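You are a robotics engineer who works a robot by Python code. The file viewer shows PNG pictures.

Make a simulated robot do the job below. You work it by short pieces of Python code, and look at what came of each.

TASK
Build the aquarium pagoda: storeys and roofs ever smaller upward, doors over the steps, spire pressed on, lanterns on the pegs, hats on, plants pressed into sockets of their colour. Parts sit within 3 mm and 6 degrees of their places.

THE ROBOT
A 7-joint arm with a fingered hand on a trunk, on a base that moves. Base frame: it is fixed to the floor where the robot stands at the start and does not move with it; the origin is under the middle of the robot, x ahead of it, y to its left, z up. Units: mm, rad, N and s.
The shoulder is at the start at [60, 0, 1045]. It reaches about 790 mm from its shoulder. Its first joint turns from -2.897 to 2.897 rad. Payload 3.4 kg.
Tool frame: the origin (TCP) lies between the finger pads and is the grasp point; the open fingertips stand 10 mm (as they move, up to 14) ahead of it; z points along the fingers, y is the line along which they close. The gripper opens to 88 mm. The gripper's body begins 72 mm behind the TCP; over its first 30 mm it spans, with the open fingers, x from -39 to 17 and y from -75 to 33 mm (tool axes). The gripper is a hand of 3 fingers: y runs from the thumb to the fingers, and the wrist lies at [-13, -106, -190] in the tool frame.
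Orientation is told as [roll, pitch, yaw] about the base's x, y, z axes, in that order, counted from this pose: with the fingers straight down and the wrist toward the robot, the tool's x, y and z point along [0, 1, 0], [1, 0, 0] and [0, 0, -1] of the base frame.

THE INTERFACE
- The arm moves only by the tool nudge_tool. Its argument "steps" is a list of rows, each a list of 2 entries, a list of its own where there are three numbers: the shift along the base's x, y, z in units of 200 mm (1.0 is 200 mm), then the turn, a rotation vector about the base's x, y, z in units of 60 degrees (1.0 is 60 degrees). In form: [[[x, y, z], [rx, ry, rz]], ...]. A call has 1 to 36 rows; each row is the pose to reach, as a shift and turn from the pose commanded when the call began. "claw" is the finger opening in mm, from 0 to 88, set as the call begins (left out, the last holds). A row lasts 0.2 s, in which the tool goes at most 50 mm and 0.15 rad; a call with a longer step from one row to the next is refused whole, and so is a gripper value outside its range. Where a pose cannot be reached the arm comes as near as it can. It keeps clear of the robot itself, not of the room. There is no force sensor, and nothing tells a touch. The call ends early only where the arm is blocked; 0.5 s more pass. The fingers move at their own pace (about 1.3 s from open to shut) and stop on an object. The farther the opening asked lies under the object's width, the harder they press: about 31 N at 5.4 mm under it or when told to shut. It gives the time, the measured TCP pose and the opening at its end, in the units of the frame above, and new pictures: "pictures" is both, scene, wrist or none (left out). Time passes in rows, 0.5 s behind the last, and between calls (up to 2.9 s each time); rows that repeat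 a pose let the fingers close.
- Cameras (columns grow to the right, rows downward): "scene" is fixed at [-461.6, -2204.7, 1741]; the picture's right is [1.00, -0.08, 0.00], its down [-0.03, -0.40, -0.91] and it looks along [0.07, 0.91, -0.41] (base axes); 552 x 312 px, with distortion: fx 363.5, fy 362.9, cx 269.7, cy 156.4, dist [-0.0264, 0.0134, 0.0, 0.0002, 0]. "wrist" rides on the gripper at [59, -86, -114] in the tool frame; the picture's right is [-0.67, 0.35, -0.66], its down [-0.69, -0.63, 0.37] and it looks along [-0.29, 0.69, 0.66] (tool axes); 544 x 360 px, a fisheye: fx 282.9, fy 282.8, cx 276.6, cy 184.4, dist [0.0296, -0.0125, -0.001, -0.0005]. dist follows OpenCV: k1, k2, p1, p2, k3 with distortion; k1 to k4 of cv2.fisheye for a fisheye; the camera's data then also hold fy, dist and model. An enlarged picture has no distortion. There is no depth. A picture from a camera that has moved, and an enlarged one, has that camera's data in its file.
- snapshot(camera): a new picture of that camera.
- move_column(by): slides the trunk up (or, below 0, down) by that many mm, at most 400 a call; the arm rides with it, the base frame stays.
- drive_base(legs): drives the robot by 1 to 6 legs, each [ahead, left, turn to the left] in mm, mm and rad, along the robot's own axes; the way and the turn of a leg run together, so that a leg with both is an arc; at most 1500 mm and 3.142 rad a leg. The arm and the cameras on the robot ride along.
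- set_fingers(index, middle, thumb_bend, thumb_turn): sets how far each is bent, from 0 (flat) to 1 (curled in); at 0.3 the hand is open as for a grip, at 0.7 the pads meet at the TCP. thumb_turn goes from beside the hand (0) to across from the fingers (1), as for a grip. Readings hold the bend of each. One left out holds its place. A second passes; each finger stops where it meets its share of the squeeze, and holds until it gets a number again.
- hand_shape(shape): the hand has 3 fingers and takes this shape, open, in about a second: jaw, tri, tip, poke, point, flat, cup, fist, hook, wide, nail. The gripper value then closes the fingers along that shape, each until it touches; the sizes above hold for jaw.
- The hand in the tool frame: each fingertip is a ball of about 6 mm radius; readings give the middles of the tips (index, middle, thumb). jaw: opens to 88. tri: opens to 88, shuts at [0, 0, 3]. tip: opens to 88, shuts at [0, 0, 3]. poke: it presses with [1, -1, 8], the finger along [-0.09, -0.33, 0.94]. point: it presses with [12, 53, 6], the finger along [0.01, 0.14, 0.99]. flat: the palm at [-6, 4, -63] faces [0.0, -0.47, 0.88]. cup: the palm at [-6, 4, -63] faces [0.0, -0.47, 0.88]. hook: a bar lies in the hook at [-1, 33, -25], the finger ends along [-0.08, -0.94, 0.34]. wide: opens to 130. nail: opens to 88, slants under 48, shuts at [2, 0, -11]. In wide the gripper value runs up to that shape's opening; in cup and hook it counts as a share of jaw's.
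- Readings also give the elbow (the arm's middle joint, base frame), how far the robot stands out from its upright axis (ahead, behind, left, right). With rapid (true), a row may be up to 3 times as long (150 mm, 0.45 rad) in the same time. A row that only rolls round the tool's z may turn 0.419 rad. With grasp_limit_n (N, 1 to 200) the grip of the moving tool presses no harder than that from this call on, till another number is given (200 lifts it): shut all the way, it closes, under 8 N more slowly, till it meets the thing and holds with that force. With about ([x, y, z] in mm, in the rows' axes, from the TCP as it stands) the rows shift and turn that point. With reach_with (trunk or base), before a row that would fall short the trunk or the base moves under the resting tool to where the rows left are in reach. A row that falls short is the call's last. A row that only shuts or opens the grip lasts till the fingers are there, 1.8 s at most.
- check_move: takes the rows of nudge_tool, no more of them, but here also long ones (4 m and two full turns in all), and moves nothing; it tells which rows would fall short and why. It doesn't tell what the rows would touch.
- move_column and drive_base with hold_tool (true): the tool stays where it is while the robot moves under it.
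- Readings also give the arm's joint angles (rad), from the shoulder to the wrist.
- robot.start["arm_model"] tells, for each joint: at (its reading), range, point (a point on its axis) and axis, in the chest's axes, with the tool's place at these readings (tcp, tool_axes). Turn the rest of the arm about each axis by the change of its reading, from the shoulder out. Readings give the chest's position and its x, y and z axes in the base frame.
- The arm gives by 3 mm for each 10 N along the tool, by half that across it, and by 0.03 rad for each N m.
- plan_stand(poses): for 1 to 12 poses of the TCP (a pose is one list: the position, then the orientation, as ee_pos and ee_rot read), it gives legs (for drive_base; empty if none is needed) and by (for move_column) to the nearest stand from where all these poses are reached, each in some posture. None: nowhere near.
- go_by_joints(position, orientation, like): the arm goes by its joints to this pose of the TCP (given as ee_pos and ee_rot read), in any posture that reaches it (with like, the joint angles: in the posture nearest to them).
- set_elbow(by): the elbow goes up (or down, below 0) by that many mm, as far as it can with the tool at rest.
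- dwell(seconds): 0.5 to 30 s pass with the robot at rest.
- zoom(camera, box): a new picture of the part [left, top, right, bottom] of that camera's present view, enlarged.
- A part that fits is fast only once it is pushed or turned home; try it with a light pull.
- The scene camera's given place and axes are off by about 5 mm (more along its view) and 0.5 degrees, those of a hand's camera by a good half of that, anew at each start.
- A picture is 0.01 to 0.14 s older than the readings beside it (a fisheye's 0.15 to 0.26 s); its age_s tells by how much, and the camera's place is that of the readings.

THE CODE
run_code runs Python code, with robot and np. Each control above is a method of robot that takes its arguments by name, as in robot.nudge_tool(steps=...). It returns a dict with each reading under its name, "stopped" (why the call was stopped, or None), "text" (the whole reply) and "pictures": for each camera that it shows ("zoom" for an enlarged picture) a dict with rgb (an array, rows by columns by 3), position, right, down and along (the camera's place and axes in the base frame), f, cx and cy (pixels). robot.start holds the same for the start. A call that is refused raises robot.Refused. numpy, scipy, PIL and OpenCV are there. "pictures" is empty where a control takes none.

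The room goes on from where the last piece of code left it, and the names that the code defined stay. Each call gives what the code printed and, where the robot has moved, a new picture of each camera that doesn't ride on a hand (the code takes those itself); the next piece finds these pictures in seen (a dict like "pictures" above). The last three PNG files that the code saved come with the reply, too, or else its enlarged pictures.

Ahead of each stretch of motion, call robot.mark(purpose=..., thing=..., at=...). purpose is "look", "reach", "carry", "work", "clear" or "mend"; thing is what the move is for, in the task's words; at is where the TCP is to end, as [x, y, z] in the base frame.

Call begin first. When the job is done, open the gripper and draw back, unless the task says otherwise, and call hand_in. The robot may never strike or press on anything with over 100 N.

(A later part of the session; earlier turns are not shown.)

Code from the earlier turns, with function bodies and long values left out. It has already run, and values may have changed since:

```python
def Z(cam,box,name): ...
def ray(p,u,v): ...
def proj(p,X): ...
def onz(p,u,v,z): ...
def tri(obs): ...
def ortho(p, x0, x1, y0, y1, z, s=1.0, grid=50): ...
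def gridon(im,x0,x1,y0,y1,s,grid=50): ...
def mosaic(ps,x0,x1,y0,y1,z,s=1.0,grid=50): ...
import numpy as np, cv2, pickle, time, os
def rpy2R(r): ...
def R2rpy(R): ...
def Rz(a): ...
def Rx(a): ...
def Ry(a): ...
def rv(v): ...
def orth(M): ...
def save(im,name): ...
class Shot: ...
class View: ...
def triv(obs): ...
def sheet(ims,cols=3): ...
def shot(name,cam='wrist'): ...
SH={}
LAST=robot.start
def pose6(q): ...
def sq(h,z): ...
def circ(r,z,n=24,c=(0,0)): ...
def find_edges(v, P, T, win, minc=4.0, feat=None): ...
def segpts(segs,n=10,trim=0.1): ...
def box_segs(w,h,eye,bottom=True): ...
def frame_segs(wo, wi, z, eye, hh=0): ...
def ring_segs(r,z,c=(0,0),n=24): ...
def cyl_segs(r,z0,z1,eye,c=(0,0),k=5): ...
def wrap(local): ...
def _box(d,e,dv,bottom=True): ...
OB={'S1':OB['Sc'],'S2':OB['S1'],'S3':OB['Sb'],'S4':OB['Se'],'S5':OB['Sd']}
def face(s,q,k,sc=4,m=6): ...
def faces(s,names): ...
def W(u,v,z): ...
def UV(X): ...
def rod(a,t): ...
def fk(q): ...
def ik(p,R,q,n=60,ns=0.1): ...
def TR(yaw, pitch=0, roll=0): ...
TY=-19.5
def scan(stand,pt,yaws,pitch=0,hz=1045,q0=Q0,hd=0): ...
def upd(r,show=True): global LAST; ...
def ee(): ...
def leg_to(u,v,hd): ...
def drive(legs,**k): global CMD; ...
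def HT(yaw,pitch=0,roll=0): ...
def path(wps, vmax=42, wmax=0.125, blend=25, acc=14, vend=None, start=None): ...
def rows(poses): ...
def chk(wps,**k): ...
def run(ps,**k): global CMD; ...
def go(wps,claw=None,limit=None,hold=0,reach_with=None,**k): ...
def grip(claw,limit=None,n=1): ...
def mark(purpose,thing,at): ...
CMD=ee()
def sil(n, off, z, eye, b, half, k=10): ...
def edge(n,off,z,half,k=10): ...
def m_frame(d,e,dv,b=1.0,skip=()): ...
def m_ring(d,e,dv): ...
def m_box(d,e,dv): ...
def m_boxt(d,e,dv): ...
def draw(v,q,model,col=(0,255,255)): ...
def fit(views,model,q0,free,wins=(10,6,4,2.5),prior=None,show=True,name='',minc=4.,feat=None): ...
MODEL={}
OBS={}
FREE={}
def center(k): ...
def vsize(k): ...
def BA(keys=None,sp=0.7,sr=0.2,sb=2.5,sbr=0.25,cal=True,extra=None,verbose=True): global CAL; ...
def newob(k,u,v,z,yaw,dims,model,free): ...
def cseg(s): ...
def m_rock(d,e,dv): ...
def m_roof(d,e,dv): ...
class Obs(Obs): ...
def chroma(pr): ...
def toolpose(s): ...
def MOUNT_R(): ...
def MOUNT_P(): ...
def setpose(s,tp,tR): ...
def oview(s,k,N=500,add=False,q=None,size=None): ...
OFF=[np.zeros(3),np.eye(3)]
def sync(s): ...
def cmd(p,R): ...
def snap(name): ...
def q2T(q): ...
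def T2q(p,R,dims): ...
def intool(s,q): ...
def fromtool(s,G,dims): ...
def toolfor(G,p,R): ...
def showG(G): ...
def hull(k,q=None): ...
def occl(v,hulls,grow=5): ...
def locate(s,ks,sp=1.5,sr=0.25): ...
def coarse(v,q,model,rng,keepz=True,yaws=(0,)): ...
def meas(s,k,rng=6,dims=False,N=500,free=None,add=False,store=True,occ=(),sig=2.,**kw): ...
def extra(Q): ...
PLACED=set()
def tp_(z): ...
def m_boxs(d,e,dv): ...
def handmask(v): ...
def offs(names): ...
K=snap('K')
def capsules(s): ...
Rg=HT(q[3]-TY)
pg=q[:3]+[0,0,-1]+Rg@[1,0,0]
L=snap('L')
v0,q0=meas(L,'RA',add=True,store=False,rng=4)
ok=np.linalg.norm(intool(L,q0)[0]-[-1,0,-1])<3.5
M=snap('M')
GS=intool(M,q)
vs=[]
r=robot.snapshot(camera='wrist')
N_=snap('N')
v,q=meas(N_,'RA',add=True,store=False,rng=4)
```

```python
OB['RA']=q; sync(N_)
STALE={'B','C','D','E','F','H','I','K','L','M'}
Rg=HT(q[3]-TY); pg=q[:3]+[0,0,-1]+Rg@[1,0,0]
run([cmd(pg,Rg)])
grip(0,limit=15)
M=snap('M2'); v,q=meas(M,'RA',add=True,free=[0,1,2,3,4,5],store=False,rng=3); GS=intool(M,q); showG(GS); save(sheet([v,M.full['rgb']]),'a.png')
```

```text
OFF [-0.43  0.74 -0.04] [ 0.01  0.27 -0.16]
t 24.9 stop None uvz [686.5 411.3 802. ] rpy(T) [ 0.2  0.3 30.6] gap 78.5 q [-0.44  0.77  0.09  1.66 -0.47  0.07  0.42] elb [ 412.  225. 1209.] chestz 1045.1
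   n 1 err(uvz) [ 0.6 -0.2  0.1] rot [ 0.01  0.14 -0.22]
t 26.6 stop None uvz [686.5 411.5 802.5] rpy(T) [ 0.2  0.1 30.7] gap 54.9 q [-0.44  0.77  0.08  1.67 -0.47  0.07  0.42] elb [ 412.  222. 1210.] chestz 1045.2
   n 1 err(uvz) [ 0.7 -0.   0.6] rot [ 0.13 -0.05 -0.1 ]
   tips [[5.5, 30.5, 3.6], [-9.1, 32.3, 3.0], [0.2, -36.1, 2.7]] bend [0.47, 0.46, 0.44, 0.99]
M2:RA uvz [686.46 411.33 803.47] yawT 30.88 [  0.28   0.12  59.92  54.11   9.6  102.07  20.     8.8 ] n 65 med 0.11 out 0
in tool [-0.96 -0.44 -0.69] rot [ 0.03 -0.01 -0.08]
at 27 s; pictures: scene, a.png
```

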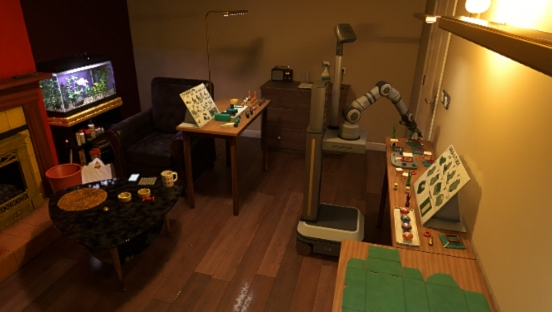

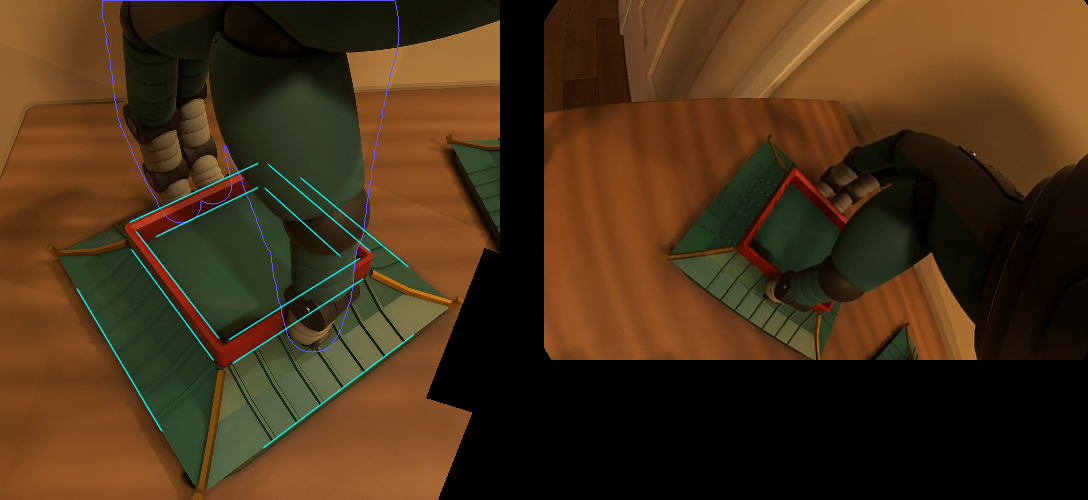

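```python
def path(wps,vmax=42,wmax=0.125,blend=25,acc=14,vend=None,start=None,_p=path):
    return _p(wps,vmax=vmax,wmax=wmax,blend=blend,acc=acc,vend=vend or 3,start=start)
OB['RA']=q; sync(M)
s1=OB['S1']; ZR=24.0
tgt=np.r_[s1[:2],s1[2]+s1[7]+ZR+9]
p1,R1=toolfor(GS,tgt,Rz(s1[3]-90))
p0,R0_=toolpose(M)
mark('carry','largest roof',p1-[0,0,10])
wps=[cmd(p0+[0,0,70],R0_),cmd(p1+[0,0,22],R1),cmd(p1,R1)]
chk(wps); go(wps,blend=18,hold=1)
O_=snap('O'); OB['RA']=fromtool(O_,GS,OB['RA'][6:])
for k in ('gL','pL','S3'): meas(O_,k,add=True,rng=3,occ=['RA'])
locate(O_,['gL','pL','S3']); OB['RA']=fromtool(O_,GS,OB['RA'][6:])
v,q=meas(O_,'RA',add=True,free=[0,1,2,3,4,5],store=False,rng=3); showG(intool(O_,q)); OB['RA']=q
draw(v,OB['S1'],m_boxs,(255,255,0))
save(sheet([v,O_.full['rgb']]),'a.png')
```

```text
OFF [-0.5  -0.87 -0.85] [-0.14 -0.05 -0.08]
14 rows: every row is in reach
fingertips at the last pose, as now bent (base frame): [[624.0, -163.0, 861.0], [620.0, -177.0, 862.0], [559.0, -147.0, 862.0]]
t 30.0 stop None uvz [613.5  48.3 865.1] rpy(T) [-0.2  0.2  1.1] gap 53.8 q [ 1.16  0.33  0.85  2.31 -0.35  0.01 -0.07] elb [ 295.   42. 1282.] chestz 1044.9
   n 15 err(uvz) [ 2.8 -0.4  0.3] rot [-0.11  0.13 -0.19]
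O:gL uvz [640.29 138.18 805.62] yawT 0.00 [ 0.    0.   14.7  12.29] n 52 med 0.04 out 0
O:pL uvz [582.48 136.57 805.71] yawT 0.00 [ 0.   0.  14.7 12.3] n 52 med 0.08 out 0
O:S3 uvz [746.64 158.49 779.59] yawT -4.53 [ 0.    0.   45.46 35.7 ] n 65 med 0.31 out 3
locate O [-0.06 -0.23  0.17] [0.06 0.15 0.03] sd [0.06 0.13 0.24 0.12 0.06 0.02] [('gL', 0.13), ('pL', 0.11), ('S3', 0.19)]
O:RA uvz [611.02  45.58 866.95] yawT 1.00 [  2.41   0.88  59.92  54.11   9.6  102.07  20.     8.8 ] n 62 med 0.44 out 5
in tool [-1.38 -1.55 -1.57] rot [-0.18  2.6   0.65]
at 30 s; pictures: scene, a.png
```

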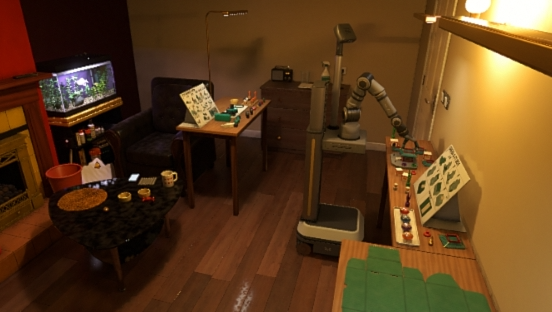

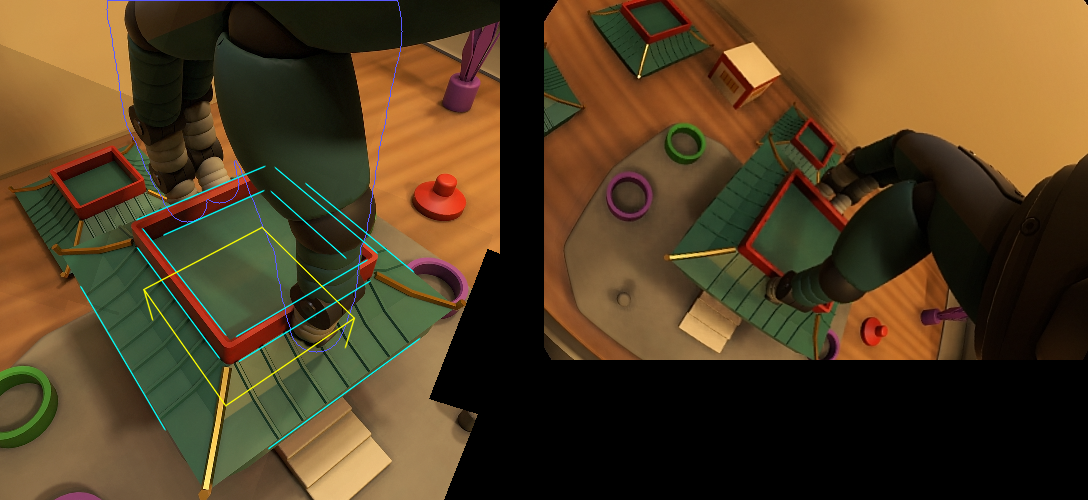

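```python
q0=fromtool(O_,GS,OB['RA'][6:])
v=oview(O_,'RA',750,size=140,q=q0); q,O=fit([v],m_roof,q0,[0,1,2,3,4,5],wins=(8,6,4,2.5)); showG(intool(O_,q))
qm=fromtool(M,GS,OB['RA'][6:])
v2=oview(M,'RA',750,size=140,q=qm); q2,O=fit([v2],m_roof,qm,[0,1,2,3,4,5],wins=(8,6,4,2.5)); showG(intool(M,q2))
print(LAST['fingertips'])
save(sheet([v,v2]),'a.png')
```

```text
uvz [612.1   45.32 865.79] yawT 1.47 [  2.12   0.58  59.92  54.11   9.6  102.07  20.     8.8 ] n 57 med 0.16 out 0
in tool [-1.67 -0.47 -0.42] rot [0.29 2.31 0.34]
 uvz [686.46 411.34 803.47] yawT 30.88 [  0.32   0.11  59.92  54.11   9.6  102.07  20.     8.8 ] n 59 med 0.16 out 0
in tool [-0.95 -0.44 -0.69] rot [ 0.02  0.03 -0.09]
[[4.9, 30.3, 2.9], [-9.8, 31.6, 2.3], [0.2, -36.1, 2.7]]
at 30 s; pictures: a.png
```

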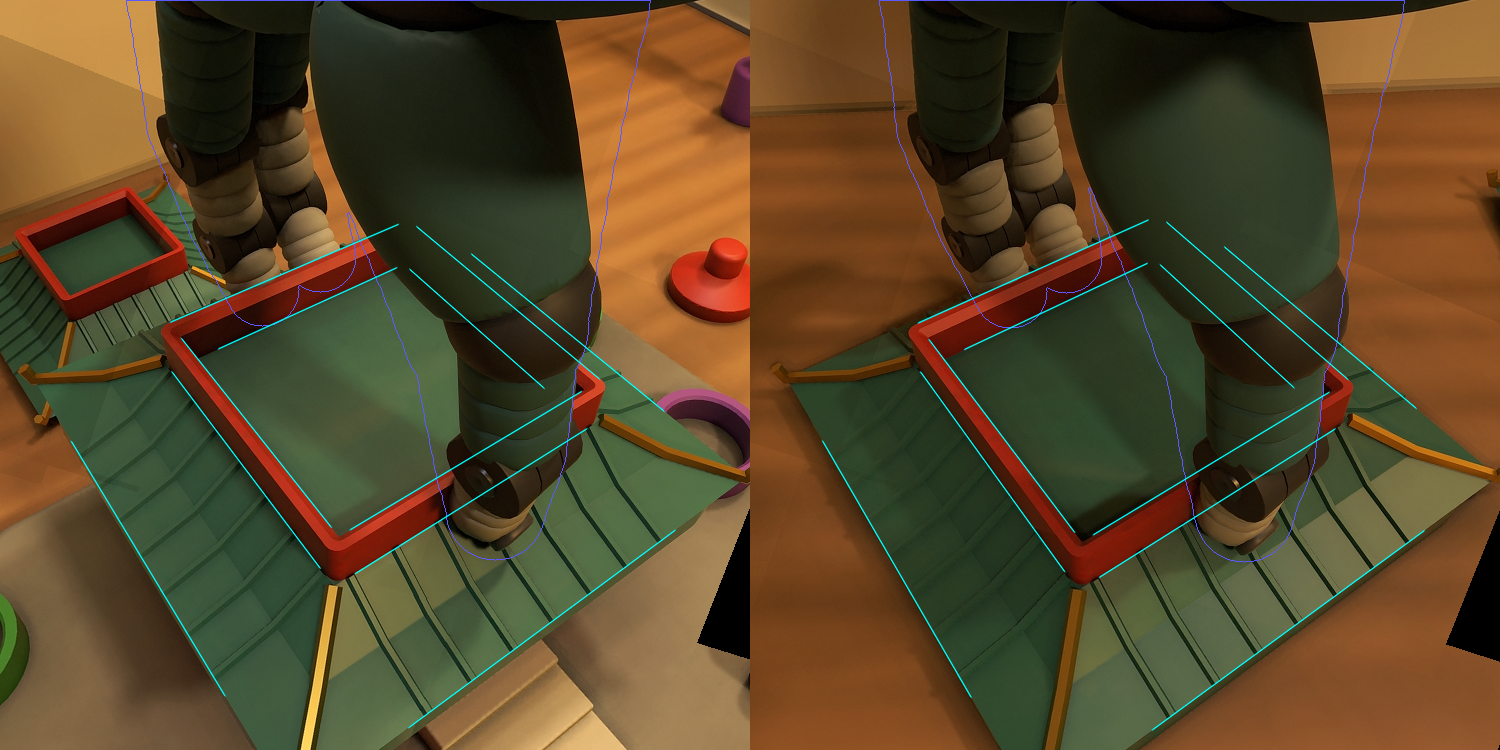

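```python
OB['RA']=q; GS=intool(O_,q); sync(O_)
s1=OB['S1']; Rt_=Rz(s1[3]-90); zt=s1[2]+s1[7]+ZR
def tp_(z): return cmd(*toolfor(GS,np.r_[s1[:2],z],Rt_))
run([tp_(zt+5),tp_(zt+2),tp_(zt+1.5),tp_(zt+1.5)])
def held(s,k,G,N=700,add=True,size=None,free=(0,1,2,3,4,5),wins=(8,6,4,2.5),occ=()):
    q0=fromtool(s,G,OB[k][6:]); v=oview(s,k,N,add=add,q=q0,size=size or vsize(k)*0.85); occl(v,[h for o in occ for h in hull(o)])
    q,O=fit([v],MODEL[k],q0,list(free),wins=wins,name=s.name+':'+k,prior=lambda x:np.r_[(x[:3]-q0[:3])/2,(x[4:6]-q0[4:6])/3]); OB[k]=q; G2=intool(s,q); showG(G2); return v,q,G2
P_=snap('P')
for k in ('gL','pL'): meas(P_,k,add=True,rng=2,occ=['RA'])
locate(P_,['gL','pL'],sp=0.5,sr=0.1)
v,q,G2=held(P_,'RA',GS); print('target',UV(s1)[:2],zt)
save(sheet([v]),'a.png')
```

```text
OFF [-1.9   1.63 -0.58] [ 0.07 -0.2   0.05]
t 31.4 stop None uvz [609.8  51.6 857.7] rpy(T) [-2.3 -0.5  1.1] gap 53.8 q [ 0.96  0.28  0.67  2.34 -0.32 -0.06 -0.06] elb [ 303.   62. 1285.] chestz 1044.9
   n 4 err(uvz) [ 0.6 -0.2 -0.1] rot [-0.05  0.03 -0.06]
P:gL uvz [640.31 138.42 805.02] yawT 0.00 [ 0.    0.   14.7  12.29] n 51 med 0.10 out 0
P:pL uvz [582.52 136.78 805.15] yawT 0.00 [ 0.   0.  14.7 12.3] n 51 med 0.11 out 0
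locate P [-0.29 -0.38  0.63] [ 0.02 -0.03 -0.04] sd [0.09 0.09 0.2  0.09 0.08 0.04] [('gL', 0.14), ('pL', 0.12)]
P:RA uvz [610.23  49.77 858.68] yawT 1.51 [  0.13  -0.15  59.92  54.11   9.6  102.07  20.     8.8 ] n 61 med 0.21 out 5
in tool [-1.74 -0.46 -0.32] rot [0.3  2.37 0.27]
target [610.72  48.52] 857.3312425234844
at 31 s; pictures: scene, a.png
```

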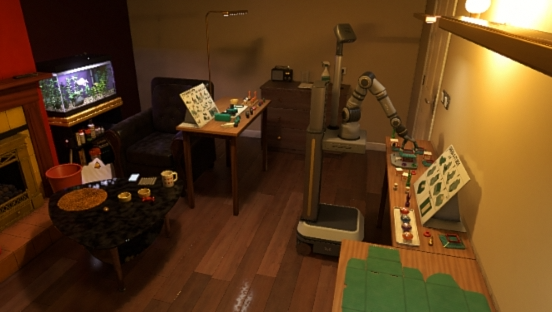

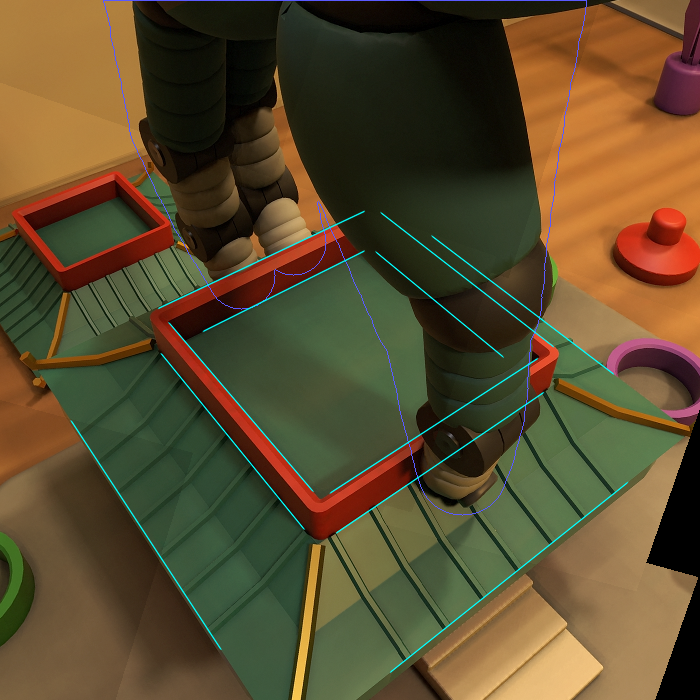

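```python
GS=G2; sync(P_)
run([tp_(zt+0.8),tp_(zt-1.2),tp_(zt-3),tp_(zt-3)])
def check(name,k,G,lms=('gL','pL'),**kw):
    s=snap(name)
    for l in lms: meas(s,l,add=True,rng=2,occ=[k])
    if lms: locate(s,list(lms),sp=0.5,sr=0.1)
    v,q,G2=held(s,k,G,**kw); tp,tR=toolpose(s); print('hand above aim',UV(tp+OFF[0]-CMD[0]).round(2))
    return s,v,q,G2
s,v,q,G2=check('Q','RA',GS); print('target',UV(s1)[:2],zt)
save(sheet([v]),'a.png')
```

```text
OFF [-1.38  0.31 -0.53] [-0.   -0.12 -0.1 ]
t 32.4 stop None uvz [610.8  50.9 853.6] rpy(T) [-2.3 -0.5  1.1] gap 53.8 q [ 0.92  0.3   0.63  2.34 -0.32 -0.07 -0.07] elb [ 305.   60. 1286.] chestz 1044.9
   n 4 err(uvz) [1.1 0.4 0.2] rot [ 0.08 -0.11  0.11]
Q:gL uvz [642.06 139.8  801.52] yawT 0.00 [ 0.    0.   14.7  12.29] n 21 med 0.25 out 2
Q:pL uvz [580.56 136.33 803.89] yawT 0.00 [ 0.   0.  14.7 12.3] n 52 med 0.11 out 0
locate Q [1.67 0.03 1.44] [ 0.09 -0.03 -0.09] sd [0.18 0.09 0.27 0.09 0.1  0.09] [('gL', 12.03), ('pL', 0.18)]
Q:RA uvz [611.25  48.47 855.61] yawT 1.35 [  0.23  -0.09  59.92  54.11   9.6  102.07  20.     8.8 ] n 60 med 0.17 out 2
in tool [-1.73 -0.44 -0.28] rot [0.27 2.49 0.23]
hand above aim [ 0.51 -0.06  1.33]
target [610.72  48.52] 857.3312425234844
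at 32 s; pictures: scene, a.png
```

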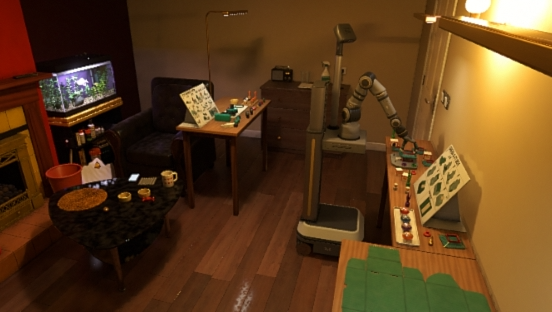

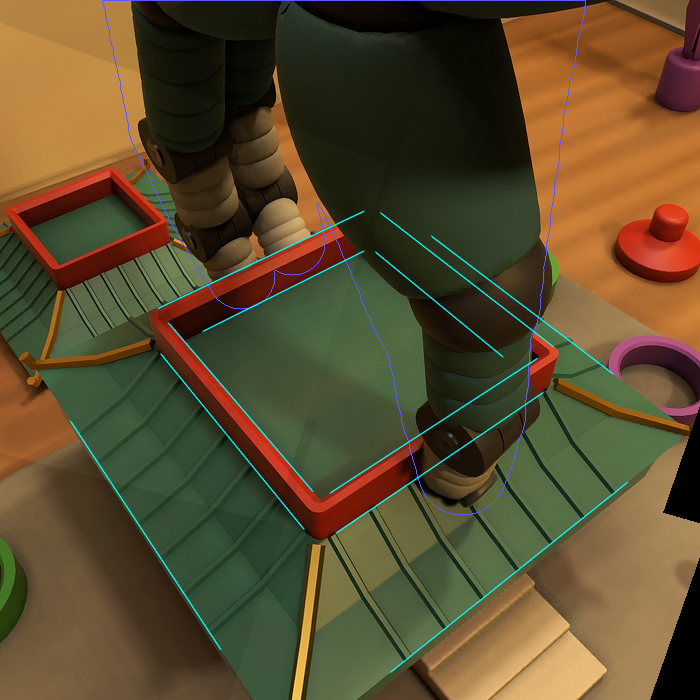

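```python
def meas(s,k,rng=4,dims=False,N=500,free=None,add=False,store=True,occ=(),sig=2.,show=True,wins=(10,6,4,2.5),size=None,**kw):
    v=oview(s,k,N,add,size=size); occl(v,[h for o in occ for h in hull(o)])
    fr=free or [i for i in FREE[k] if (i!=2 if dims else i<6)]
    starts=[(OB[k].copy(),wins),(OB[k].copy(),wins[1:])]
    if rng: qc=coarse(v,OB[k],MODEL[k],rng); starts+=[(qc,wins),(qc,wins[1:])]
    best=None
    for qc,ws in starts:
        pr=lambda x:np.r_[(x[:3]-qc[:3])/sig,(x[4:6]-qc[4:6])/3]
        try: q,O=fit([v],MODEL[k],qc,fr,prior=pr,show=False,wins=ws,**kw)
        except Exception as ex: continue
        r=O[0].res(q); sc=np.exp(-(r/0.7)**2).sum()
        if best is None or sc>best[0]+0.5: best=(sc,q,O,r)
    sc,q,O,r=best
    if show:
        draw(v,q,MODEL[k]); print(s.name+':'+k,'uvz',UV(q).round(2),'yawT %.2f'%(q[3]-TY),q[4:].round(2),'n',len(r),'med %.2f'%np.median(abs(r)),'out',int((abs(r)>1.5).sum()))
    if store: OBS[(s.name,k)]=O[0]
    return v,q
s.fix=None; vs=[]
for l in ('gL','pL','S3'): v,_=meas(s,l,add=l=='S3',rng=2,occ=['RA']); vs.append(v)
locate(s,['gL','pL','S3'],sp=0.5,sr=0.1)
v,q,G2=held(s,'RA',GS,add=False); tp,tR=toolpose(s); print('hand above aim',UV(tp+OFF[0]-CMD[0]).round(2))
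save(sheet(vs),'a.png')
```

```text
Q:gL uvz [642.06 139.8  801.52] yawT 0.00 [ 0.    0.   14.7  12.29] n 16 med 0.25 out 1
Q:pL uvz [580.56 136.33 803.91] yawT 0.00 [ 0.   0.  14.7 12.3] n 47 med 0.11 out 0
Q:S3 uvz [744.98 158.21 777.14] yawT -4.58 [ 0.    0.   45.46 35.7 ] n 55 med 0.15 out 3
locate Q [1.74 0.06 1.66] [ 0.12 -0.11  0.04] sd [0.06 0.08 0.23 0.08 0.06 0.02] [('gL', 13.44), ('pL', 0.13), ('S3', 0.19)]
Q:RA uvz [611.34  48.55 855.95] yawT 1.50 [  0.34   0.07  59.92  54.11   9.6  102.07  20.     8.8 ] n 56 med 0.16 out 3
in tool [-1.68 -0.43 -0.4 ] rot [0.28 2.58 0.46]
hand above aim [ 0.59 -0.03  1.54]
at 32 s; pictures: a.png
```

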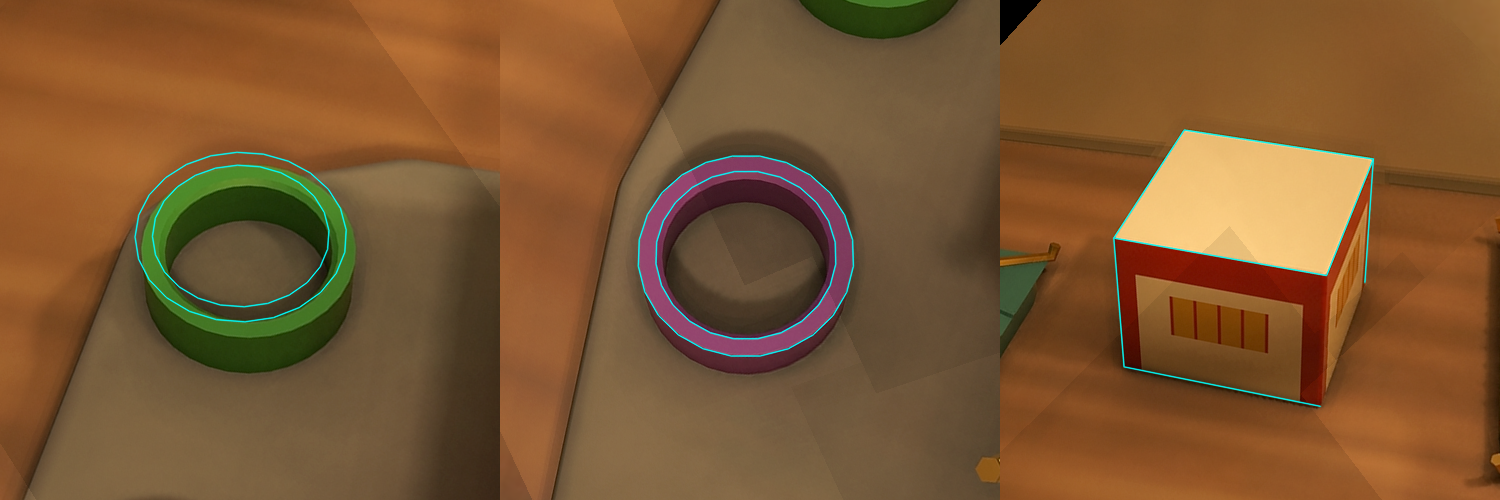

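```python
def check(name,k,G,lms=('gL','pL'),occ=(),**kw):
    s=snap(name)
    for l in lms: meas(s,l,add=True,rng=5,occ=[k]+list(occ),show=False)
    if lms: locate(s,list(lms),sp=1.0,sr=0.12)
    v,q,G2=held(s,k,G,**kw); tp,tR=toolpose(s); print('hand off aim',UV(tp+OFF[0]-CMD[0]).round(2))
    return s,v,q,G2
meas(s,'gL',rng=5,occ=['RA'])
run([tp_(zt-5),tp_(zt-6),tp_(zt-6),tp_(zt-6)])
s,v,q,G2=check('R','RA',GS,('gL','pL','S3')); print('target',UV(s1)[:2],zt)
save(sheet([v]),'a.png')
```

```text
Q:gL uvz [640.08 138.01 805.65] yawT 0.00 [ 0.    0.   14.7  12.29] n 44 med 0.09 out 0
t 33.3 stop None uvz [610.7  51.5 853. ] rpy(T) [-2.3 -0.6  1.1] gap 54.0 q [ 0.9   0.3   0.61  2.34 -0.31 -0.08 -0.07] elb [ 310.   61. 1283.] chestz 1044.9
   n 4 err(uvz) [1.  1.  2.6] rot [ 0.08 -0.17  0.11]
locate R [ 0.33 -0.72  0.91] [ 0.02  0.06 -0.05] sd [0.06 0.08 0.2  0.09 0.05 0.02] [('gL', 0.1), ('pL', 0.13), ('S3', 0.22)]
R:RA uvz [610.46  48.78 853.38] yawT 1.47 [  0.25   0.04  59.92  54.11   9.6  102.07  20.     8.8 ] n 63 med 0.19 out 7
in tool [-1.75 -0.58 -0.59] rot [0.28 2.56 0.48]
hand off aim [-0.15  0.26  1.78]
target [610.72  48.52] 857.3312425234844
at 33 s; pictures: scene, a.png
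```

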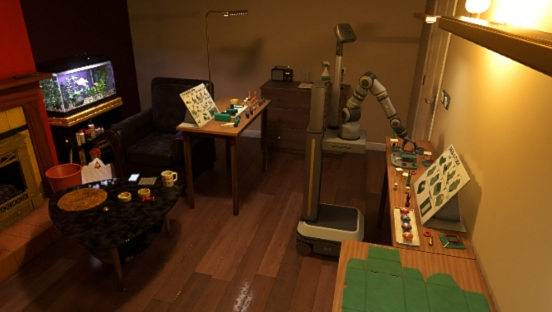

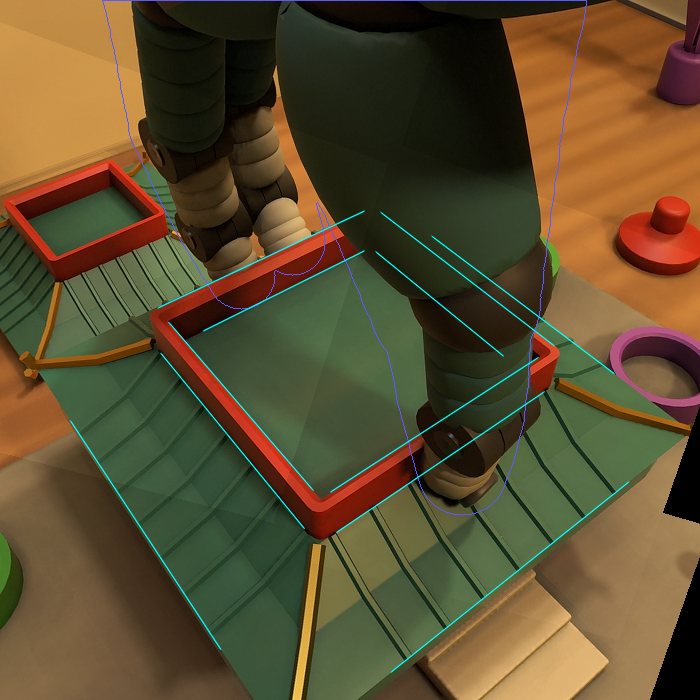

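```python
run([tp_(zt-8),tp_(zt-8.5),tp_(zt-8.5)])
s,v,q,G2=check('R2','RA',GS,('gL','pL','S3')); print('target',UV(s1)[:2],zt)
save(sheet([v]),'a.png')
```

```text
t 34.0 stop None uvz [611.   51.6 852.6] rpy(T) [-2.5 -0.7  1.1] gap 53.6 q [ 0.89  0.3   0.6   2.34 -0.31 -0.09 -0.08] elb [ 312.   60. 1282.] chestz 1045.0
   n 3 err(uvz) [1.2 1.1 4.7] rot [-0.08 -0.34  0.1 ]
locate R2 [ 0.55 -0.54  0.52] [-0.    0.17  0.05] sd [0.06 0.08 0.2  0.09 0.05 0.02] [('gL', 0.14), ('pL', 0.11), ('S3', 0.2)]
R2:RA uvz [610.42  48.88 853.36] yawT 1.32 [  0.15  -0.04  59.92  54.11   9.6  102.07  20.     8.8 ] n 62 med 0.16 out 4
in tool [-1.7  -0.7  -0.88] rot [0.14 2.54 0.57]
hand off aim [-0.06  0.3   3.98]
target [610.72  48.52] 857.3312425234844
at 34 s; pictures: scene, a.png
```

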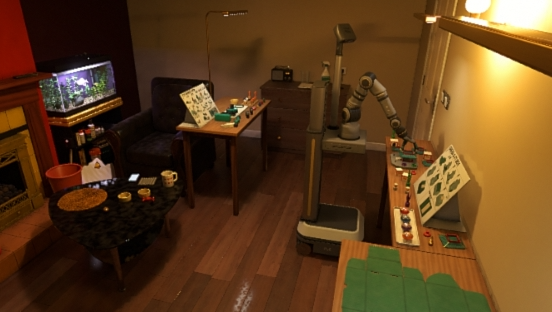

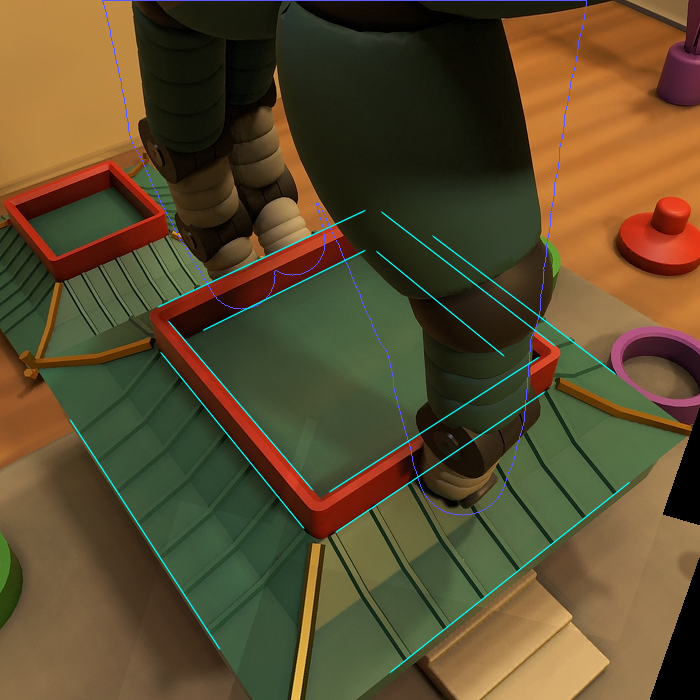

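```python
for k in [k for k in OBS if k[1]=='RA']: OBS.pop(k)
mark('clear','largest roof',CMD[0]+[0,0,45])
run([tp_(zt-4.5)],claw=73.); grip(73)
s,v,q,G2=check('R3','RA',G2,('gL','pL','S3'),free=(0,1,2,3,4,5)); PLACED.add('RA'); OB['RA'][4:6]=0
sync(s)
def pre_storey(k,dyaw,h=32):
    q=OB[k]; Rg=HT(q[3]-TY+dyaw); pg=q[:3]+[0,0,28.5]+Rg@[1,0,0]; return pg,Rg
pg,Rg=pre_storey('S2',90)
mark('reach','second storey',pg)
wps=[(CMD[0]+[0,0,40],CMD[1]),cmd(pg+[0,0,70]-W(0,30,0),HT(82)),cmd(pg+[0,0,30],Rg)]
chk(wps); go(wps,blend=18,hold=1)
T_=snap('T'); v2,q=meas(T_,'S2',add=True,rng=6,store=True); showG(intool(T_,q)); save(sheet([v,v2,T_.full['rgb']]),'a.png')
```

```text
t 34.8 stop None uvz [610.6  51.9 853.3] rpy(T) [-2.2 -0.4  1. ] gap 58.6 q [ 0.91  0.3   0.62  2.34 -0.31 -0.08 -0.07] elb [ 307.   59. 1287.] chestz 1044.7
   n 1 err(uvz) [0.8 1.3 1.4] rot [0.14 0.01 0.05]
t 35.3 stop None uvz [610.6  51.9 853.4] rpy(T) [-2.2 -0.4  1. ] gap 72.5 q [ 0.91  0.3   0.62  2.34 -0.31 -0.08 -0.07] elb [ 307.   59. 1287.] chestz 1044.8
   n 1 err(uvz) [0.8 1.3 1.5] rot [0.14 0.01 0.05]
   tips [[5.2, 42.2, 3.3], [-10.0, 42.6, 2.1], [-0.3, -43.7, 3.0]] bend [0.37, 0.37, 0.37, 0.99]
locate R3 [ 1.4  -0.47 -0.17] [-0.02  0.    0.08] sd [0.06 0.08 0.2  0.09 0.05 0.02] [('gL', 0.13), ('pL', 0.12), ('S3', 0.22)]
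R3:RA uvz [608.47  49.59 856.07] yawT 1.20 [ -0.13   1.19  59.92  54.11   9.6  102.07  20.     8.8 ] n 65 med 0.25 out 2
in tool [-1.38 -2.34 -2.87] rot [-0.    2.14  1.5 ]
hand off aim [-0.36  0.65  0.72]
OFF [-1.03 -0.34 -1.25] [-0.1  -0.1  -0.26]
17 rows: every row is in reach
fingertips at the last pose, as now bent (base frame): [[635.0, 184.0, 834.0], [649.0, 179.0, 834.0], [613.0, 101.0, 834.0]]
t 39.1 stop None uvz [543.7 344.7 837.8] rpy(T) [-0.1  0.4 90.7] gap 72.3 q [ 0.77  1.07  1.28  2.09 -0.77  0.55 -0.74] elb [ 420.  -10. 1160.] chestz 1045.3
   n 18 err(uvz) [1.7 2.  1.2] rot [-0.3   0.03 -0.03]
T:S2 uvz [539.85 346.5  777.71] yawT 1.50 [ 0.    0.   51.39 35.86] n 44 med 0.10 out 0
in tool [ 2.53  2.97 59.99] rot [-89.26   0.37  -0.01]
at 39 s; pictures: scene
```

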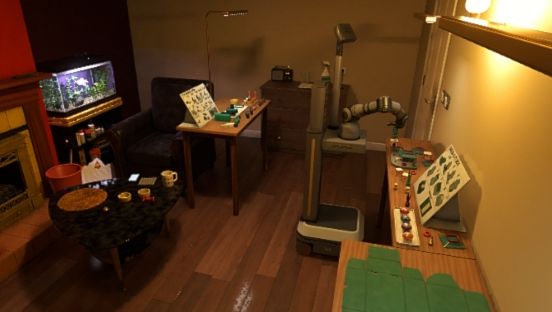

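```python
s=SH['R3']; q0=np.r_[W(610.4,48.8,853.4),1.4+TY,0,0,OB['RA'][6:]]
v=oview(s,'RA',700,size=140,q=q0); q,O=fit([v],m_roof,q0,[0,1,2,3,4,5],wins=(4,3,2.5))
v1=oview(s,'RA',700,size=140,q=q0); draw(v1,OB['RA'],m_roof)
save(sheet([v,v1]),'b.png'); save(sheet([v2,T_.full['rgb']]),'c.png')
```

```text
uvz [610.23  48.76 853.45] yawT 1.38 [  0.15  -0.16  59.92  54.11   9.6  102.07  20.     8.8 ] n 64 med 0.18 out 3
at 39 s; pictures: b.png, c.png
```

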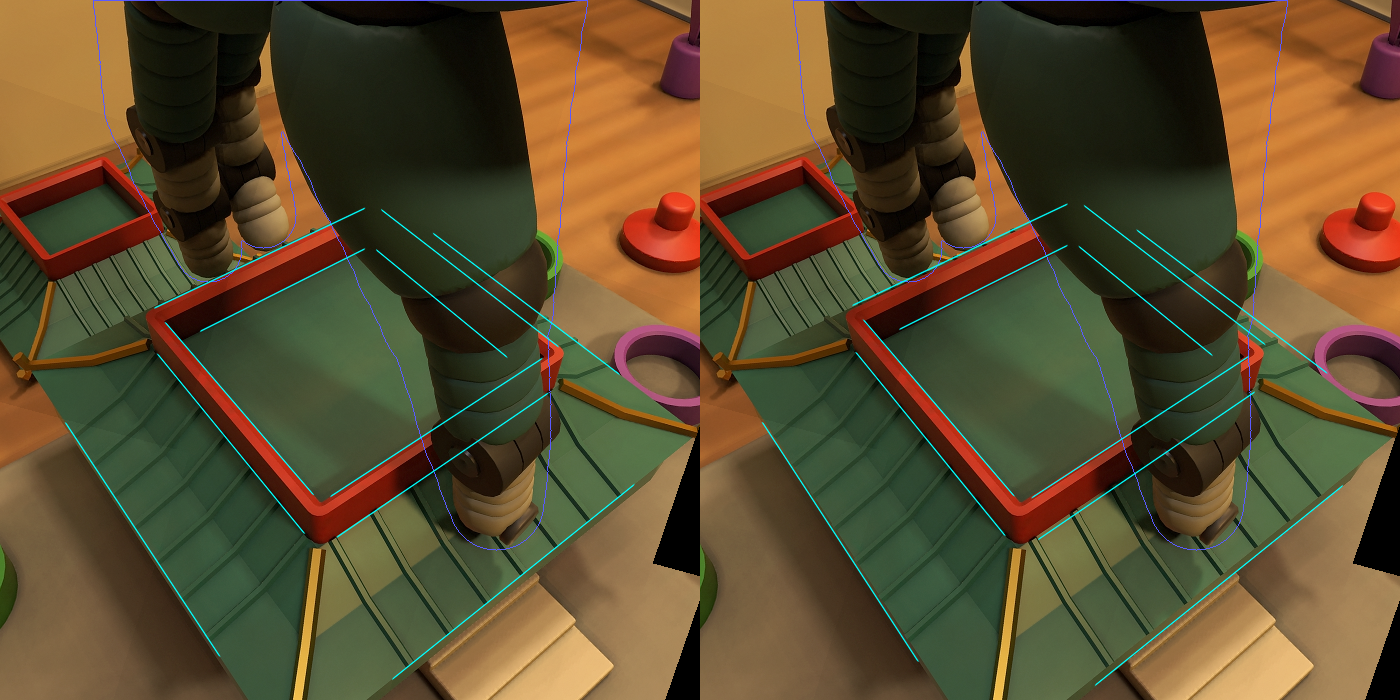

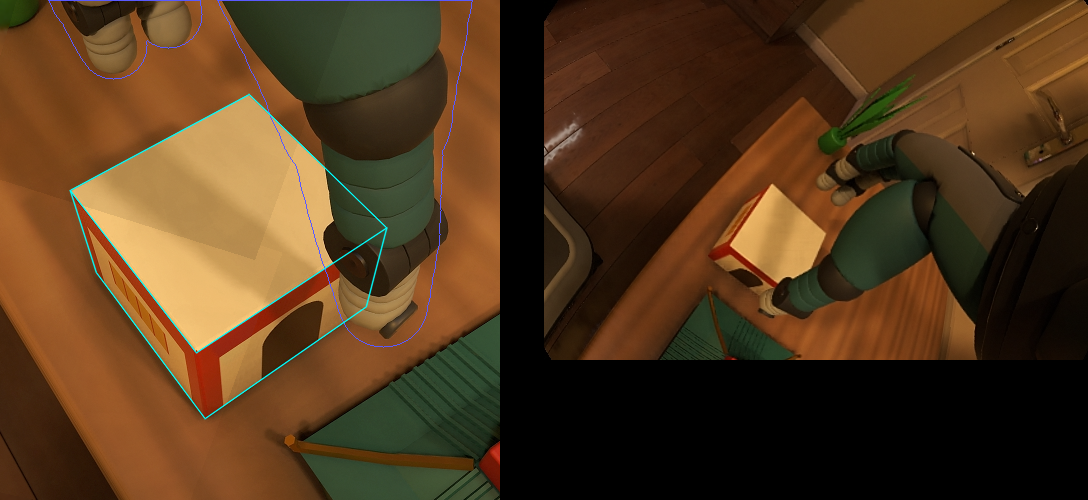

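```python
OB['RA']=q.copy(); OB['RA'][4:6]=0
def held(s,k,G,N=700,add=True,size=None,free=(0,1,2,3,4,5),occ=(),q0=None,sig=2.,sigt=3.):
    if q0 is None: q0=fromtool(s,G,OB[k][6:])
    v=oview(s,k,N,add=add,q=q0,size=size or vsize(k)*0.85); occl(v,[h for o in occ for h in hull(o)])
    d=q0[:3]-s.pose()[0]; d/=np.linalg.norm(d); best=None; qc=coarse(v,q0,MODEL[k],3)
    for qs,dd,ws in [(q0,0,(4,3,2.5)),(q0,0,(8,6,4,2.5)),(qc,0,(8,6,4,2.5)),(qc,1.5,(6,4,2.5)),(qc,-1.5,(6,4,2.5)),(qc,3,(6,4,2.5)),(q0,0,(14,10,6,4,2.5))]:
        qq=qs.copy(); qq[:3]+=d*dd
        try: q,O=fit([v],MODEL[k],qq,list(free),wins=ws,show=False,prior=lambda x:np.r_[(x[:3]-q0[:3])/sig,(x[4:6]-q0[4:6])/sigt])
        except Exception: continue
        r=O[0].res(q); sc=np.exp(-(r/0.7)**2).sum()
        if best is None or sc>best[0]+0.5: best=(sc,q,O,r)
    sc,q,O,r=best; draw(v,q,MODEL[k]); v.obs=O[0]
    print(s.name+':'+k,'uvz',UV(q).round(2),'yawT %.2f'%(q[3]-TY),q[4:6].round(2),'n',len(r),'med %.2f'%np.median(abs(r)),'out',int((abs(r)>1.5).sum()))
    OB[k]=q; G2=intool(s,q); showG(G2); return v,q,G2
T_.cover([255,65,385,160],130)
OB['S2'][6:]=[51.1,35.8]
v2,q=meas(T_,'S2',rng=6); OB['S2']=q; sync(T_)
pg,Rg=pre_storey('S2',90)
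go([cmd(pg,Rg)],vmax=15,acc=10)
if abs(ee()[0][2]-CMD[0][2])<3.5: grip(0,limit=15)
s=snap('U'); v,q,GS=held(s,'S2',None,q0=OB['S2'].copy(),free=(0,1,2,3),N=600)
q_,_=fit([v],m_box,q,[0,1,2,3,7],wins=(3,2))
save(sheet([v,s.full['rgb']]),'a.png')
```

```text
T:S2 uvz [539.56 346.06 778.48] yawT 1.50 [ 0.   0.  51.1 35.8] n 44 med 0.07 out 0
OFF [-0.35 -1.28 -1.13] [ 0.27 -0.1   0.  ]
t 40.3 stop None uvz [540.  346.5 806.5] rpy(T) [-0.1 -0.1 91.2] gap 72.3 q [ 0.72  1.12  1.18  2.09 -0.81  0.47 -0.76] elb [ 431.   -4. 1149.] chestz 1045.3
   n 4 err(uvz) [1.8 1.8 0.6] rot [-0.21  0.05 -0.27]
t 41.9 stop None uvz [539.9 346.5 806.3] rpy(T) [-0.1 -0.1 91.2] gap 46.6 q [ 0.72  1.12  1.18  2.09 -0.82  0.47 -0.76] elb [ 431.   -4. 1149.] chestz 1045.3
   n 1 err(uvz) [1.7 1.8 0.4] rot [-0.21  0.05 -0.27]
   tips [[5.2, 28.3, 3.5], [-8.4, 29.4, 2.5], [-0.2, -31.0, 3.0]] bend [0.5, 0.49, 0.48, 1.0]
U:S2 uvz [541.18 346.16 779.3 ] yawT 0.82 [0. 0.] n 33 med 0.15 out 0
in tool [-1.19 -0.85 27.23] rot [-90.37  -0.03  -0.09]
 uvz [541.21 346.2  778.98] yawT 0.81 [ 0.    0.   51.1  36.09] n 32 med 0.05 out 0
at 42 s; pictures: scene, a.png
```

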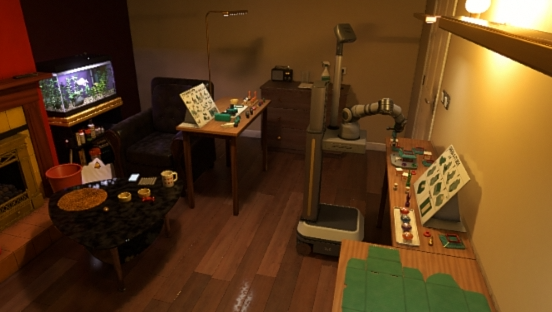

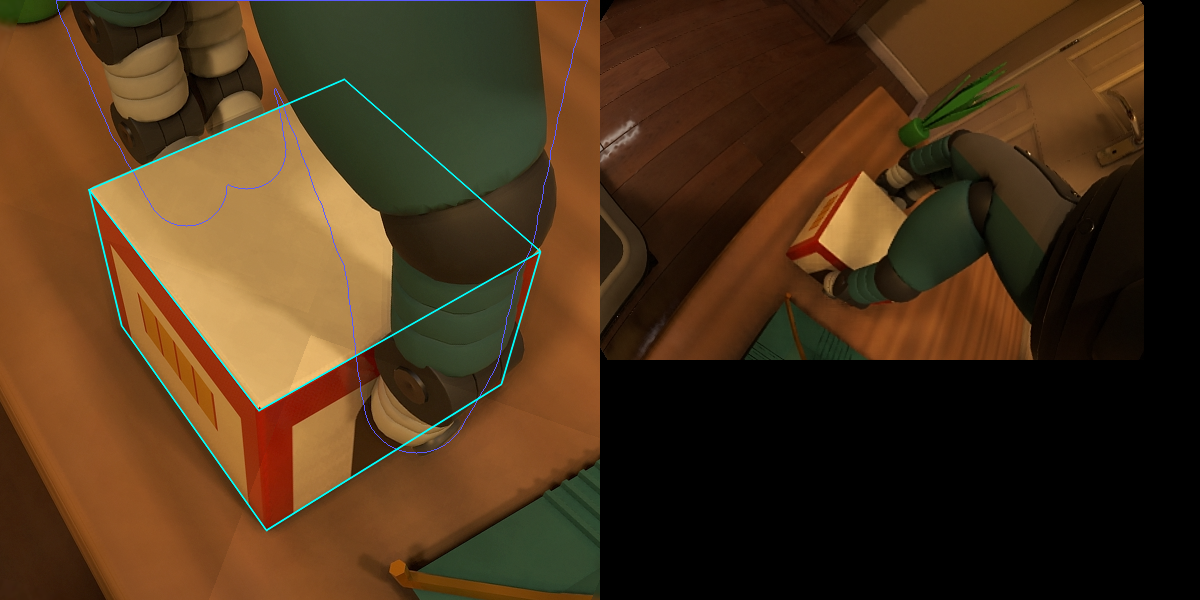

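```python
OB['S2'][6:]=[51.05,36.05]; sync(s)
for k in [k for k in OBS if k[1]=='S2']: OBS.pop(k)
ra=OB['RA']; YAW=OB['F'][3]-0.15
p1,R1=toolfor(GS,np.r_[ra[:2],ra[2]+8],Rz(YAW-90)); p0,R0_=toolpose(s)
OFF[0]=W(-1.0,-0.3,-1.0); OFF[1]=np.eye(3)
mark('carry','second storey',p1-[0,0,17])
wps=[(CMD[0]+[0,0,45],CMD[1]),cmd(p1+W(-20,120,22),HT(35)),cmd(p1+[0,0,20],R1),cmd(p1,R1)]
chk(wps,blend=18); go(wps,blend=18,hold=1)
s,v,q,GS=check('V','S2',GS,('gL','pL','S3'),occ=['RA'])
v2,q2=meas(s,'RA',add=True,occ=['S2'],rng=0,wins=(6,4,3,2.5),N=700,size=140,store=False,sig=0.7)
print('RA known',UV(ra))
save(sheet([v,v2]),'a.png')
```

```text
OFF [-1.8  -2.23 -0.68] [ 0.24 -0.19  0.32]
17 rows: every row is in reach
fingertips at the last pose, as now bent (base frame): [[621.0, -161.0, 885.0], [617.0, -174.0, 885.0], [563.0, -147.0, 885.0]]
t 45.9 stop None uvz [611.8  50.5 889. ] rpy(T) [-0.2 -0.2  1.8] gap 45.5 q [ 1.41  0.32  1.12  2.31 -0.47  0.09  0.04] elb [ 275.   38. 1289.] chestz 1045.5
   n 18 err(uvz) [1.8 0.9 1.3] rot [-0.26 -0.2   0.01]
locate V [ 1.75 -1.07  1.17] [ 0.04  0.05 -0.01] sd [0.06 0.15 0.23 0.1  0.06 0.02] [('gL', 0.28), ('pL', 0.24), ('S3', 0.21)]
V:S2 uvz [612.64  48.74 862.66] yawT -88.33 [0.37 0.93] n 33 med 0.09 out 0
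in tool [-0.51 -0.43 27.02] rot [-90.16   0.18   0.96]
hand off aim [ 1.93 -0.66  1.01]
V:RA uvz [610.31  48.79 853.54] yawT 1.33 [  0.     0.    59.92  54.11   9.6  102.07  20.     8.8 ] n 60 med 0.19 out 9
RA known [610.23  48.76 853.45]
at 46 s; pictures: scene, a.png
```

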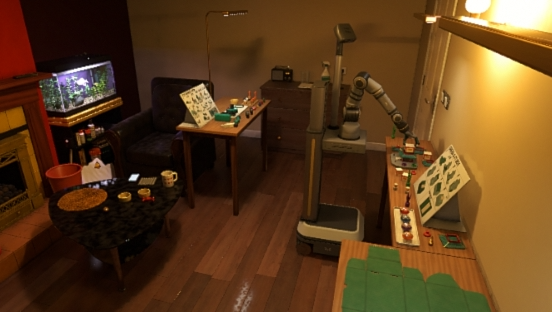

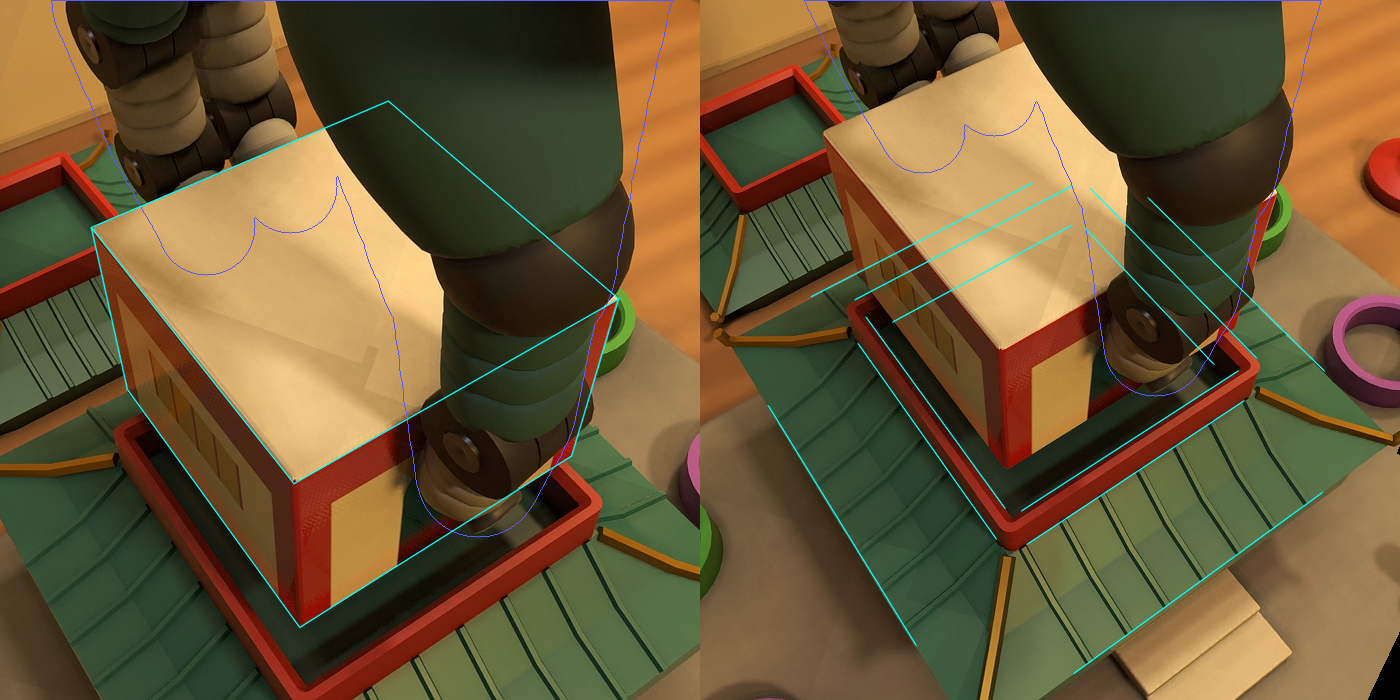

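```python
sync(s); AX=W(610.45,48.6,0)[:2]
zf=ra[2]-9.6; Rt_=Rz(YAW-90)
def tp_(z): return cmd(*toolfor(GS,np.r_[AX,z],Rt_))
run([tp_(zf+z) for z in (15,11.5,8,4.5,1.5,-1,-2,-2)])
MODEL['S2']=m_boxs
s,v,q,G2=check('W','S2',GS,('gL','pL','S3'),occ=[],sigt=1.5); print('floor',zf)
save(sheet([v]),'a.png')
```

```text
OFF [-2.93  0.36 -2.01] [ 0.12  0.17 -0.05]
t 47.5 stop None uvz [610.5  51.6 870.6] rpy(T) [-1.1  0.3  1.7] gap 44.4 q [ 1.17  0.3   0.88  2.32 -0.5   0.02  0.08] elb [ 296.   48. 1288.] chestz 1044.9
   n 8 err(uvz) [2.5 1.7 3.8] rot [-0.25 -0.06  0.22]
locate W [-0.25  0.12  0.83] [ 0.02 -0.   -0.05] sd [0.06 0.12 0.22 0.1  0.05 0.02] [('gL', 0.13), ('pL', 0.14), ('S3', 0.17)]
W:S2 uvz [610.25  48.93 845.38] yawT -88.54 [ 0.27 -0.37] n 26 med 0.15 out 1
in tool [-0.92 -0.34 26.12] rot [-90.23   0.59   0.62]
hand off aim [-0.24  0.74  2.61]
floor 843.8490781492627
at 48 s; pictures: scene, a.png
```

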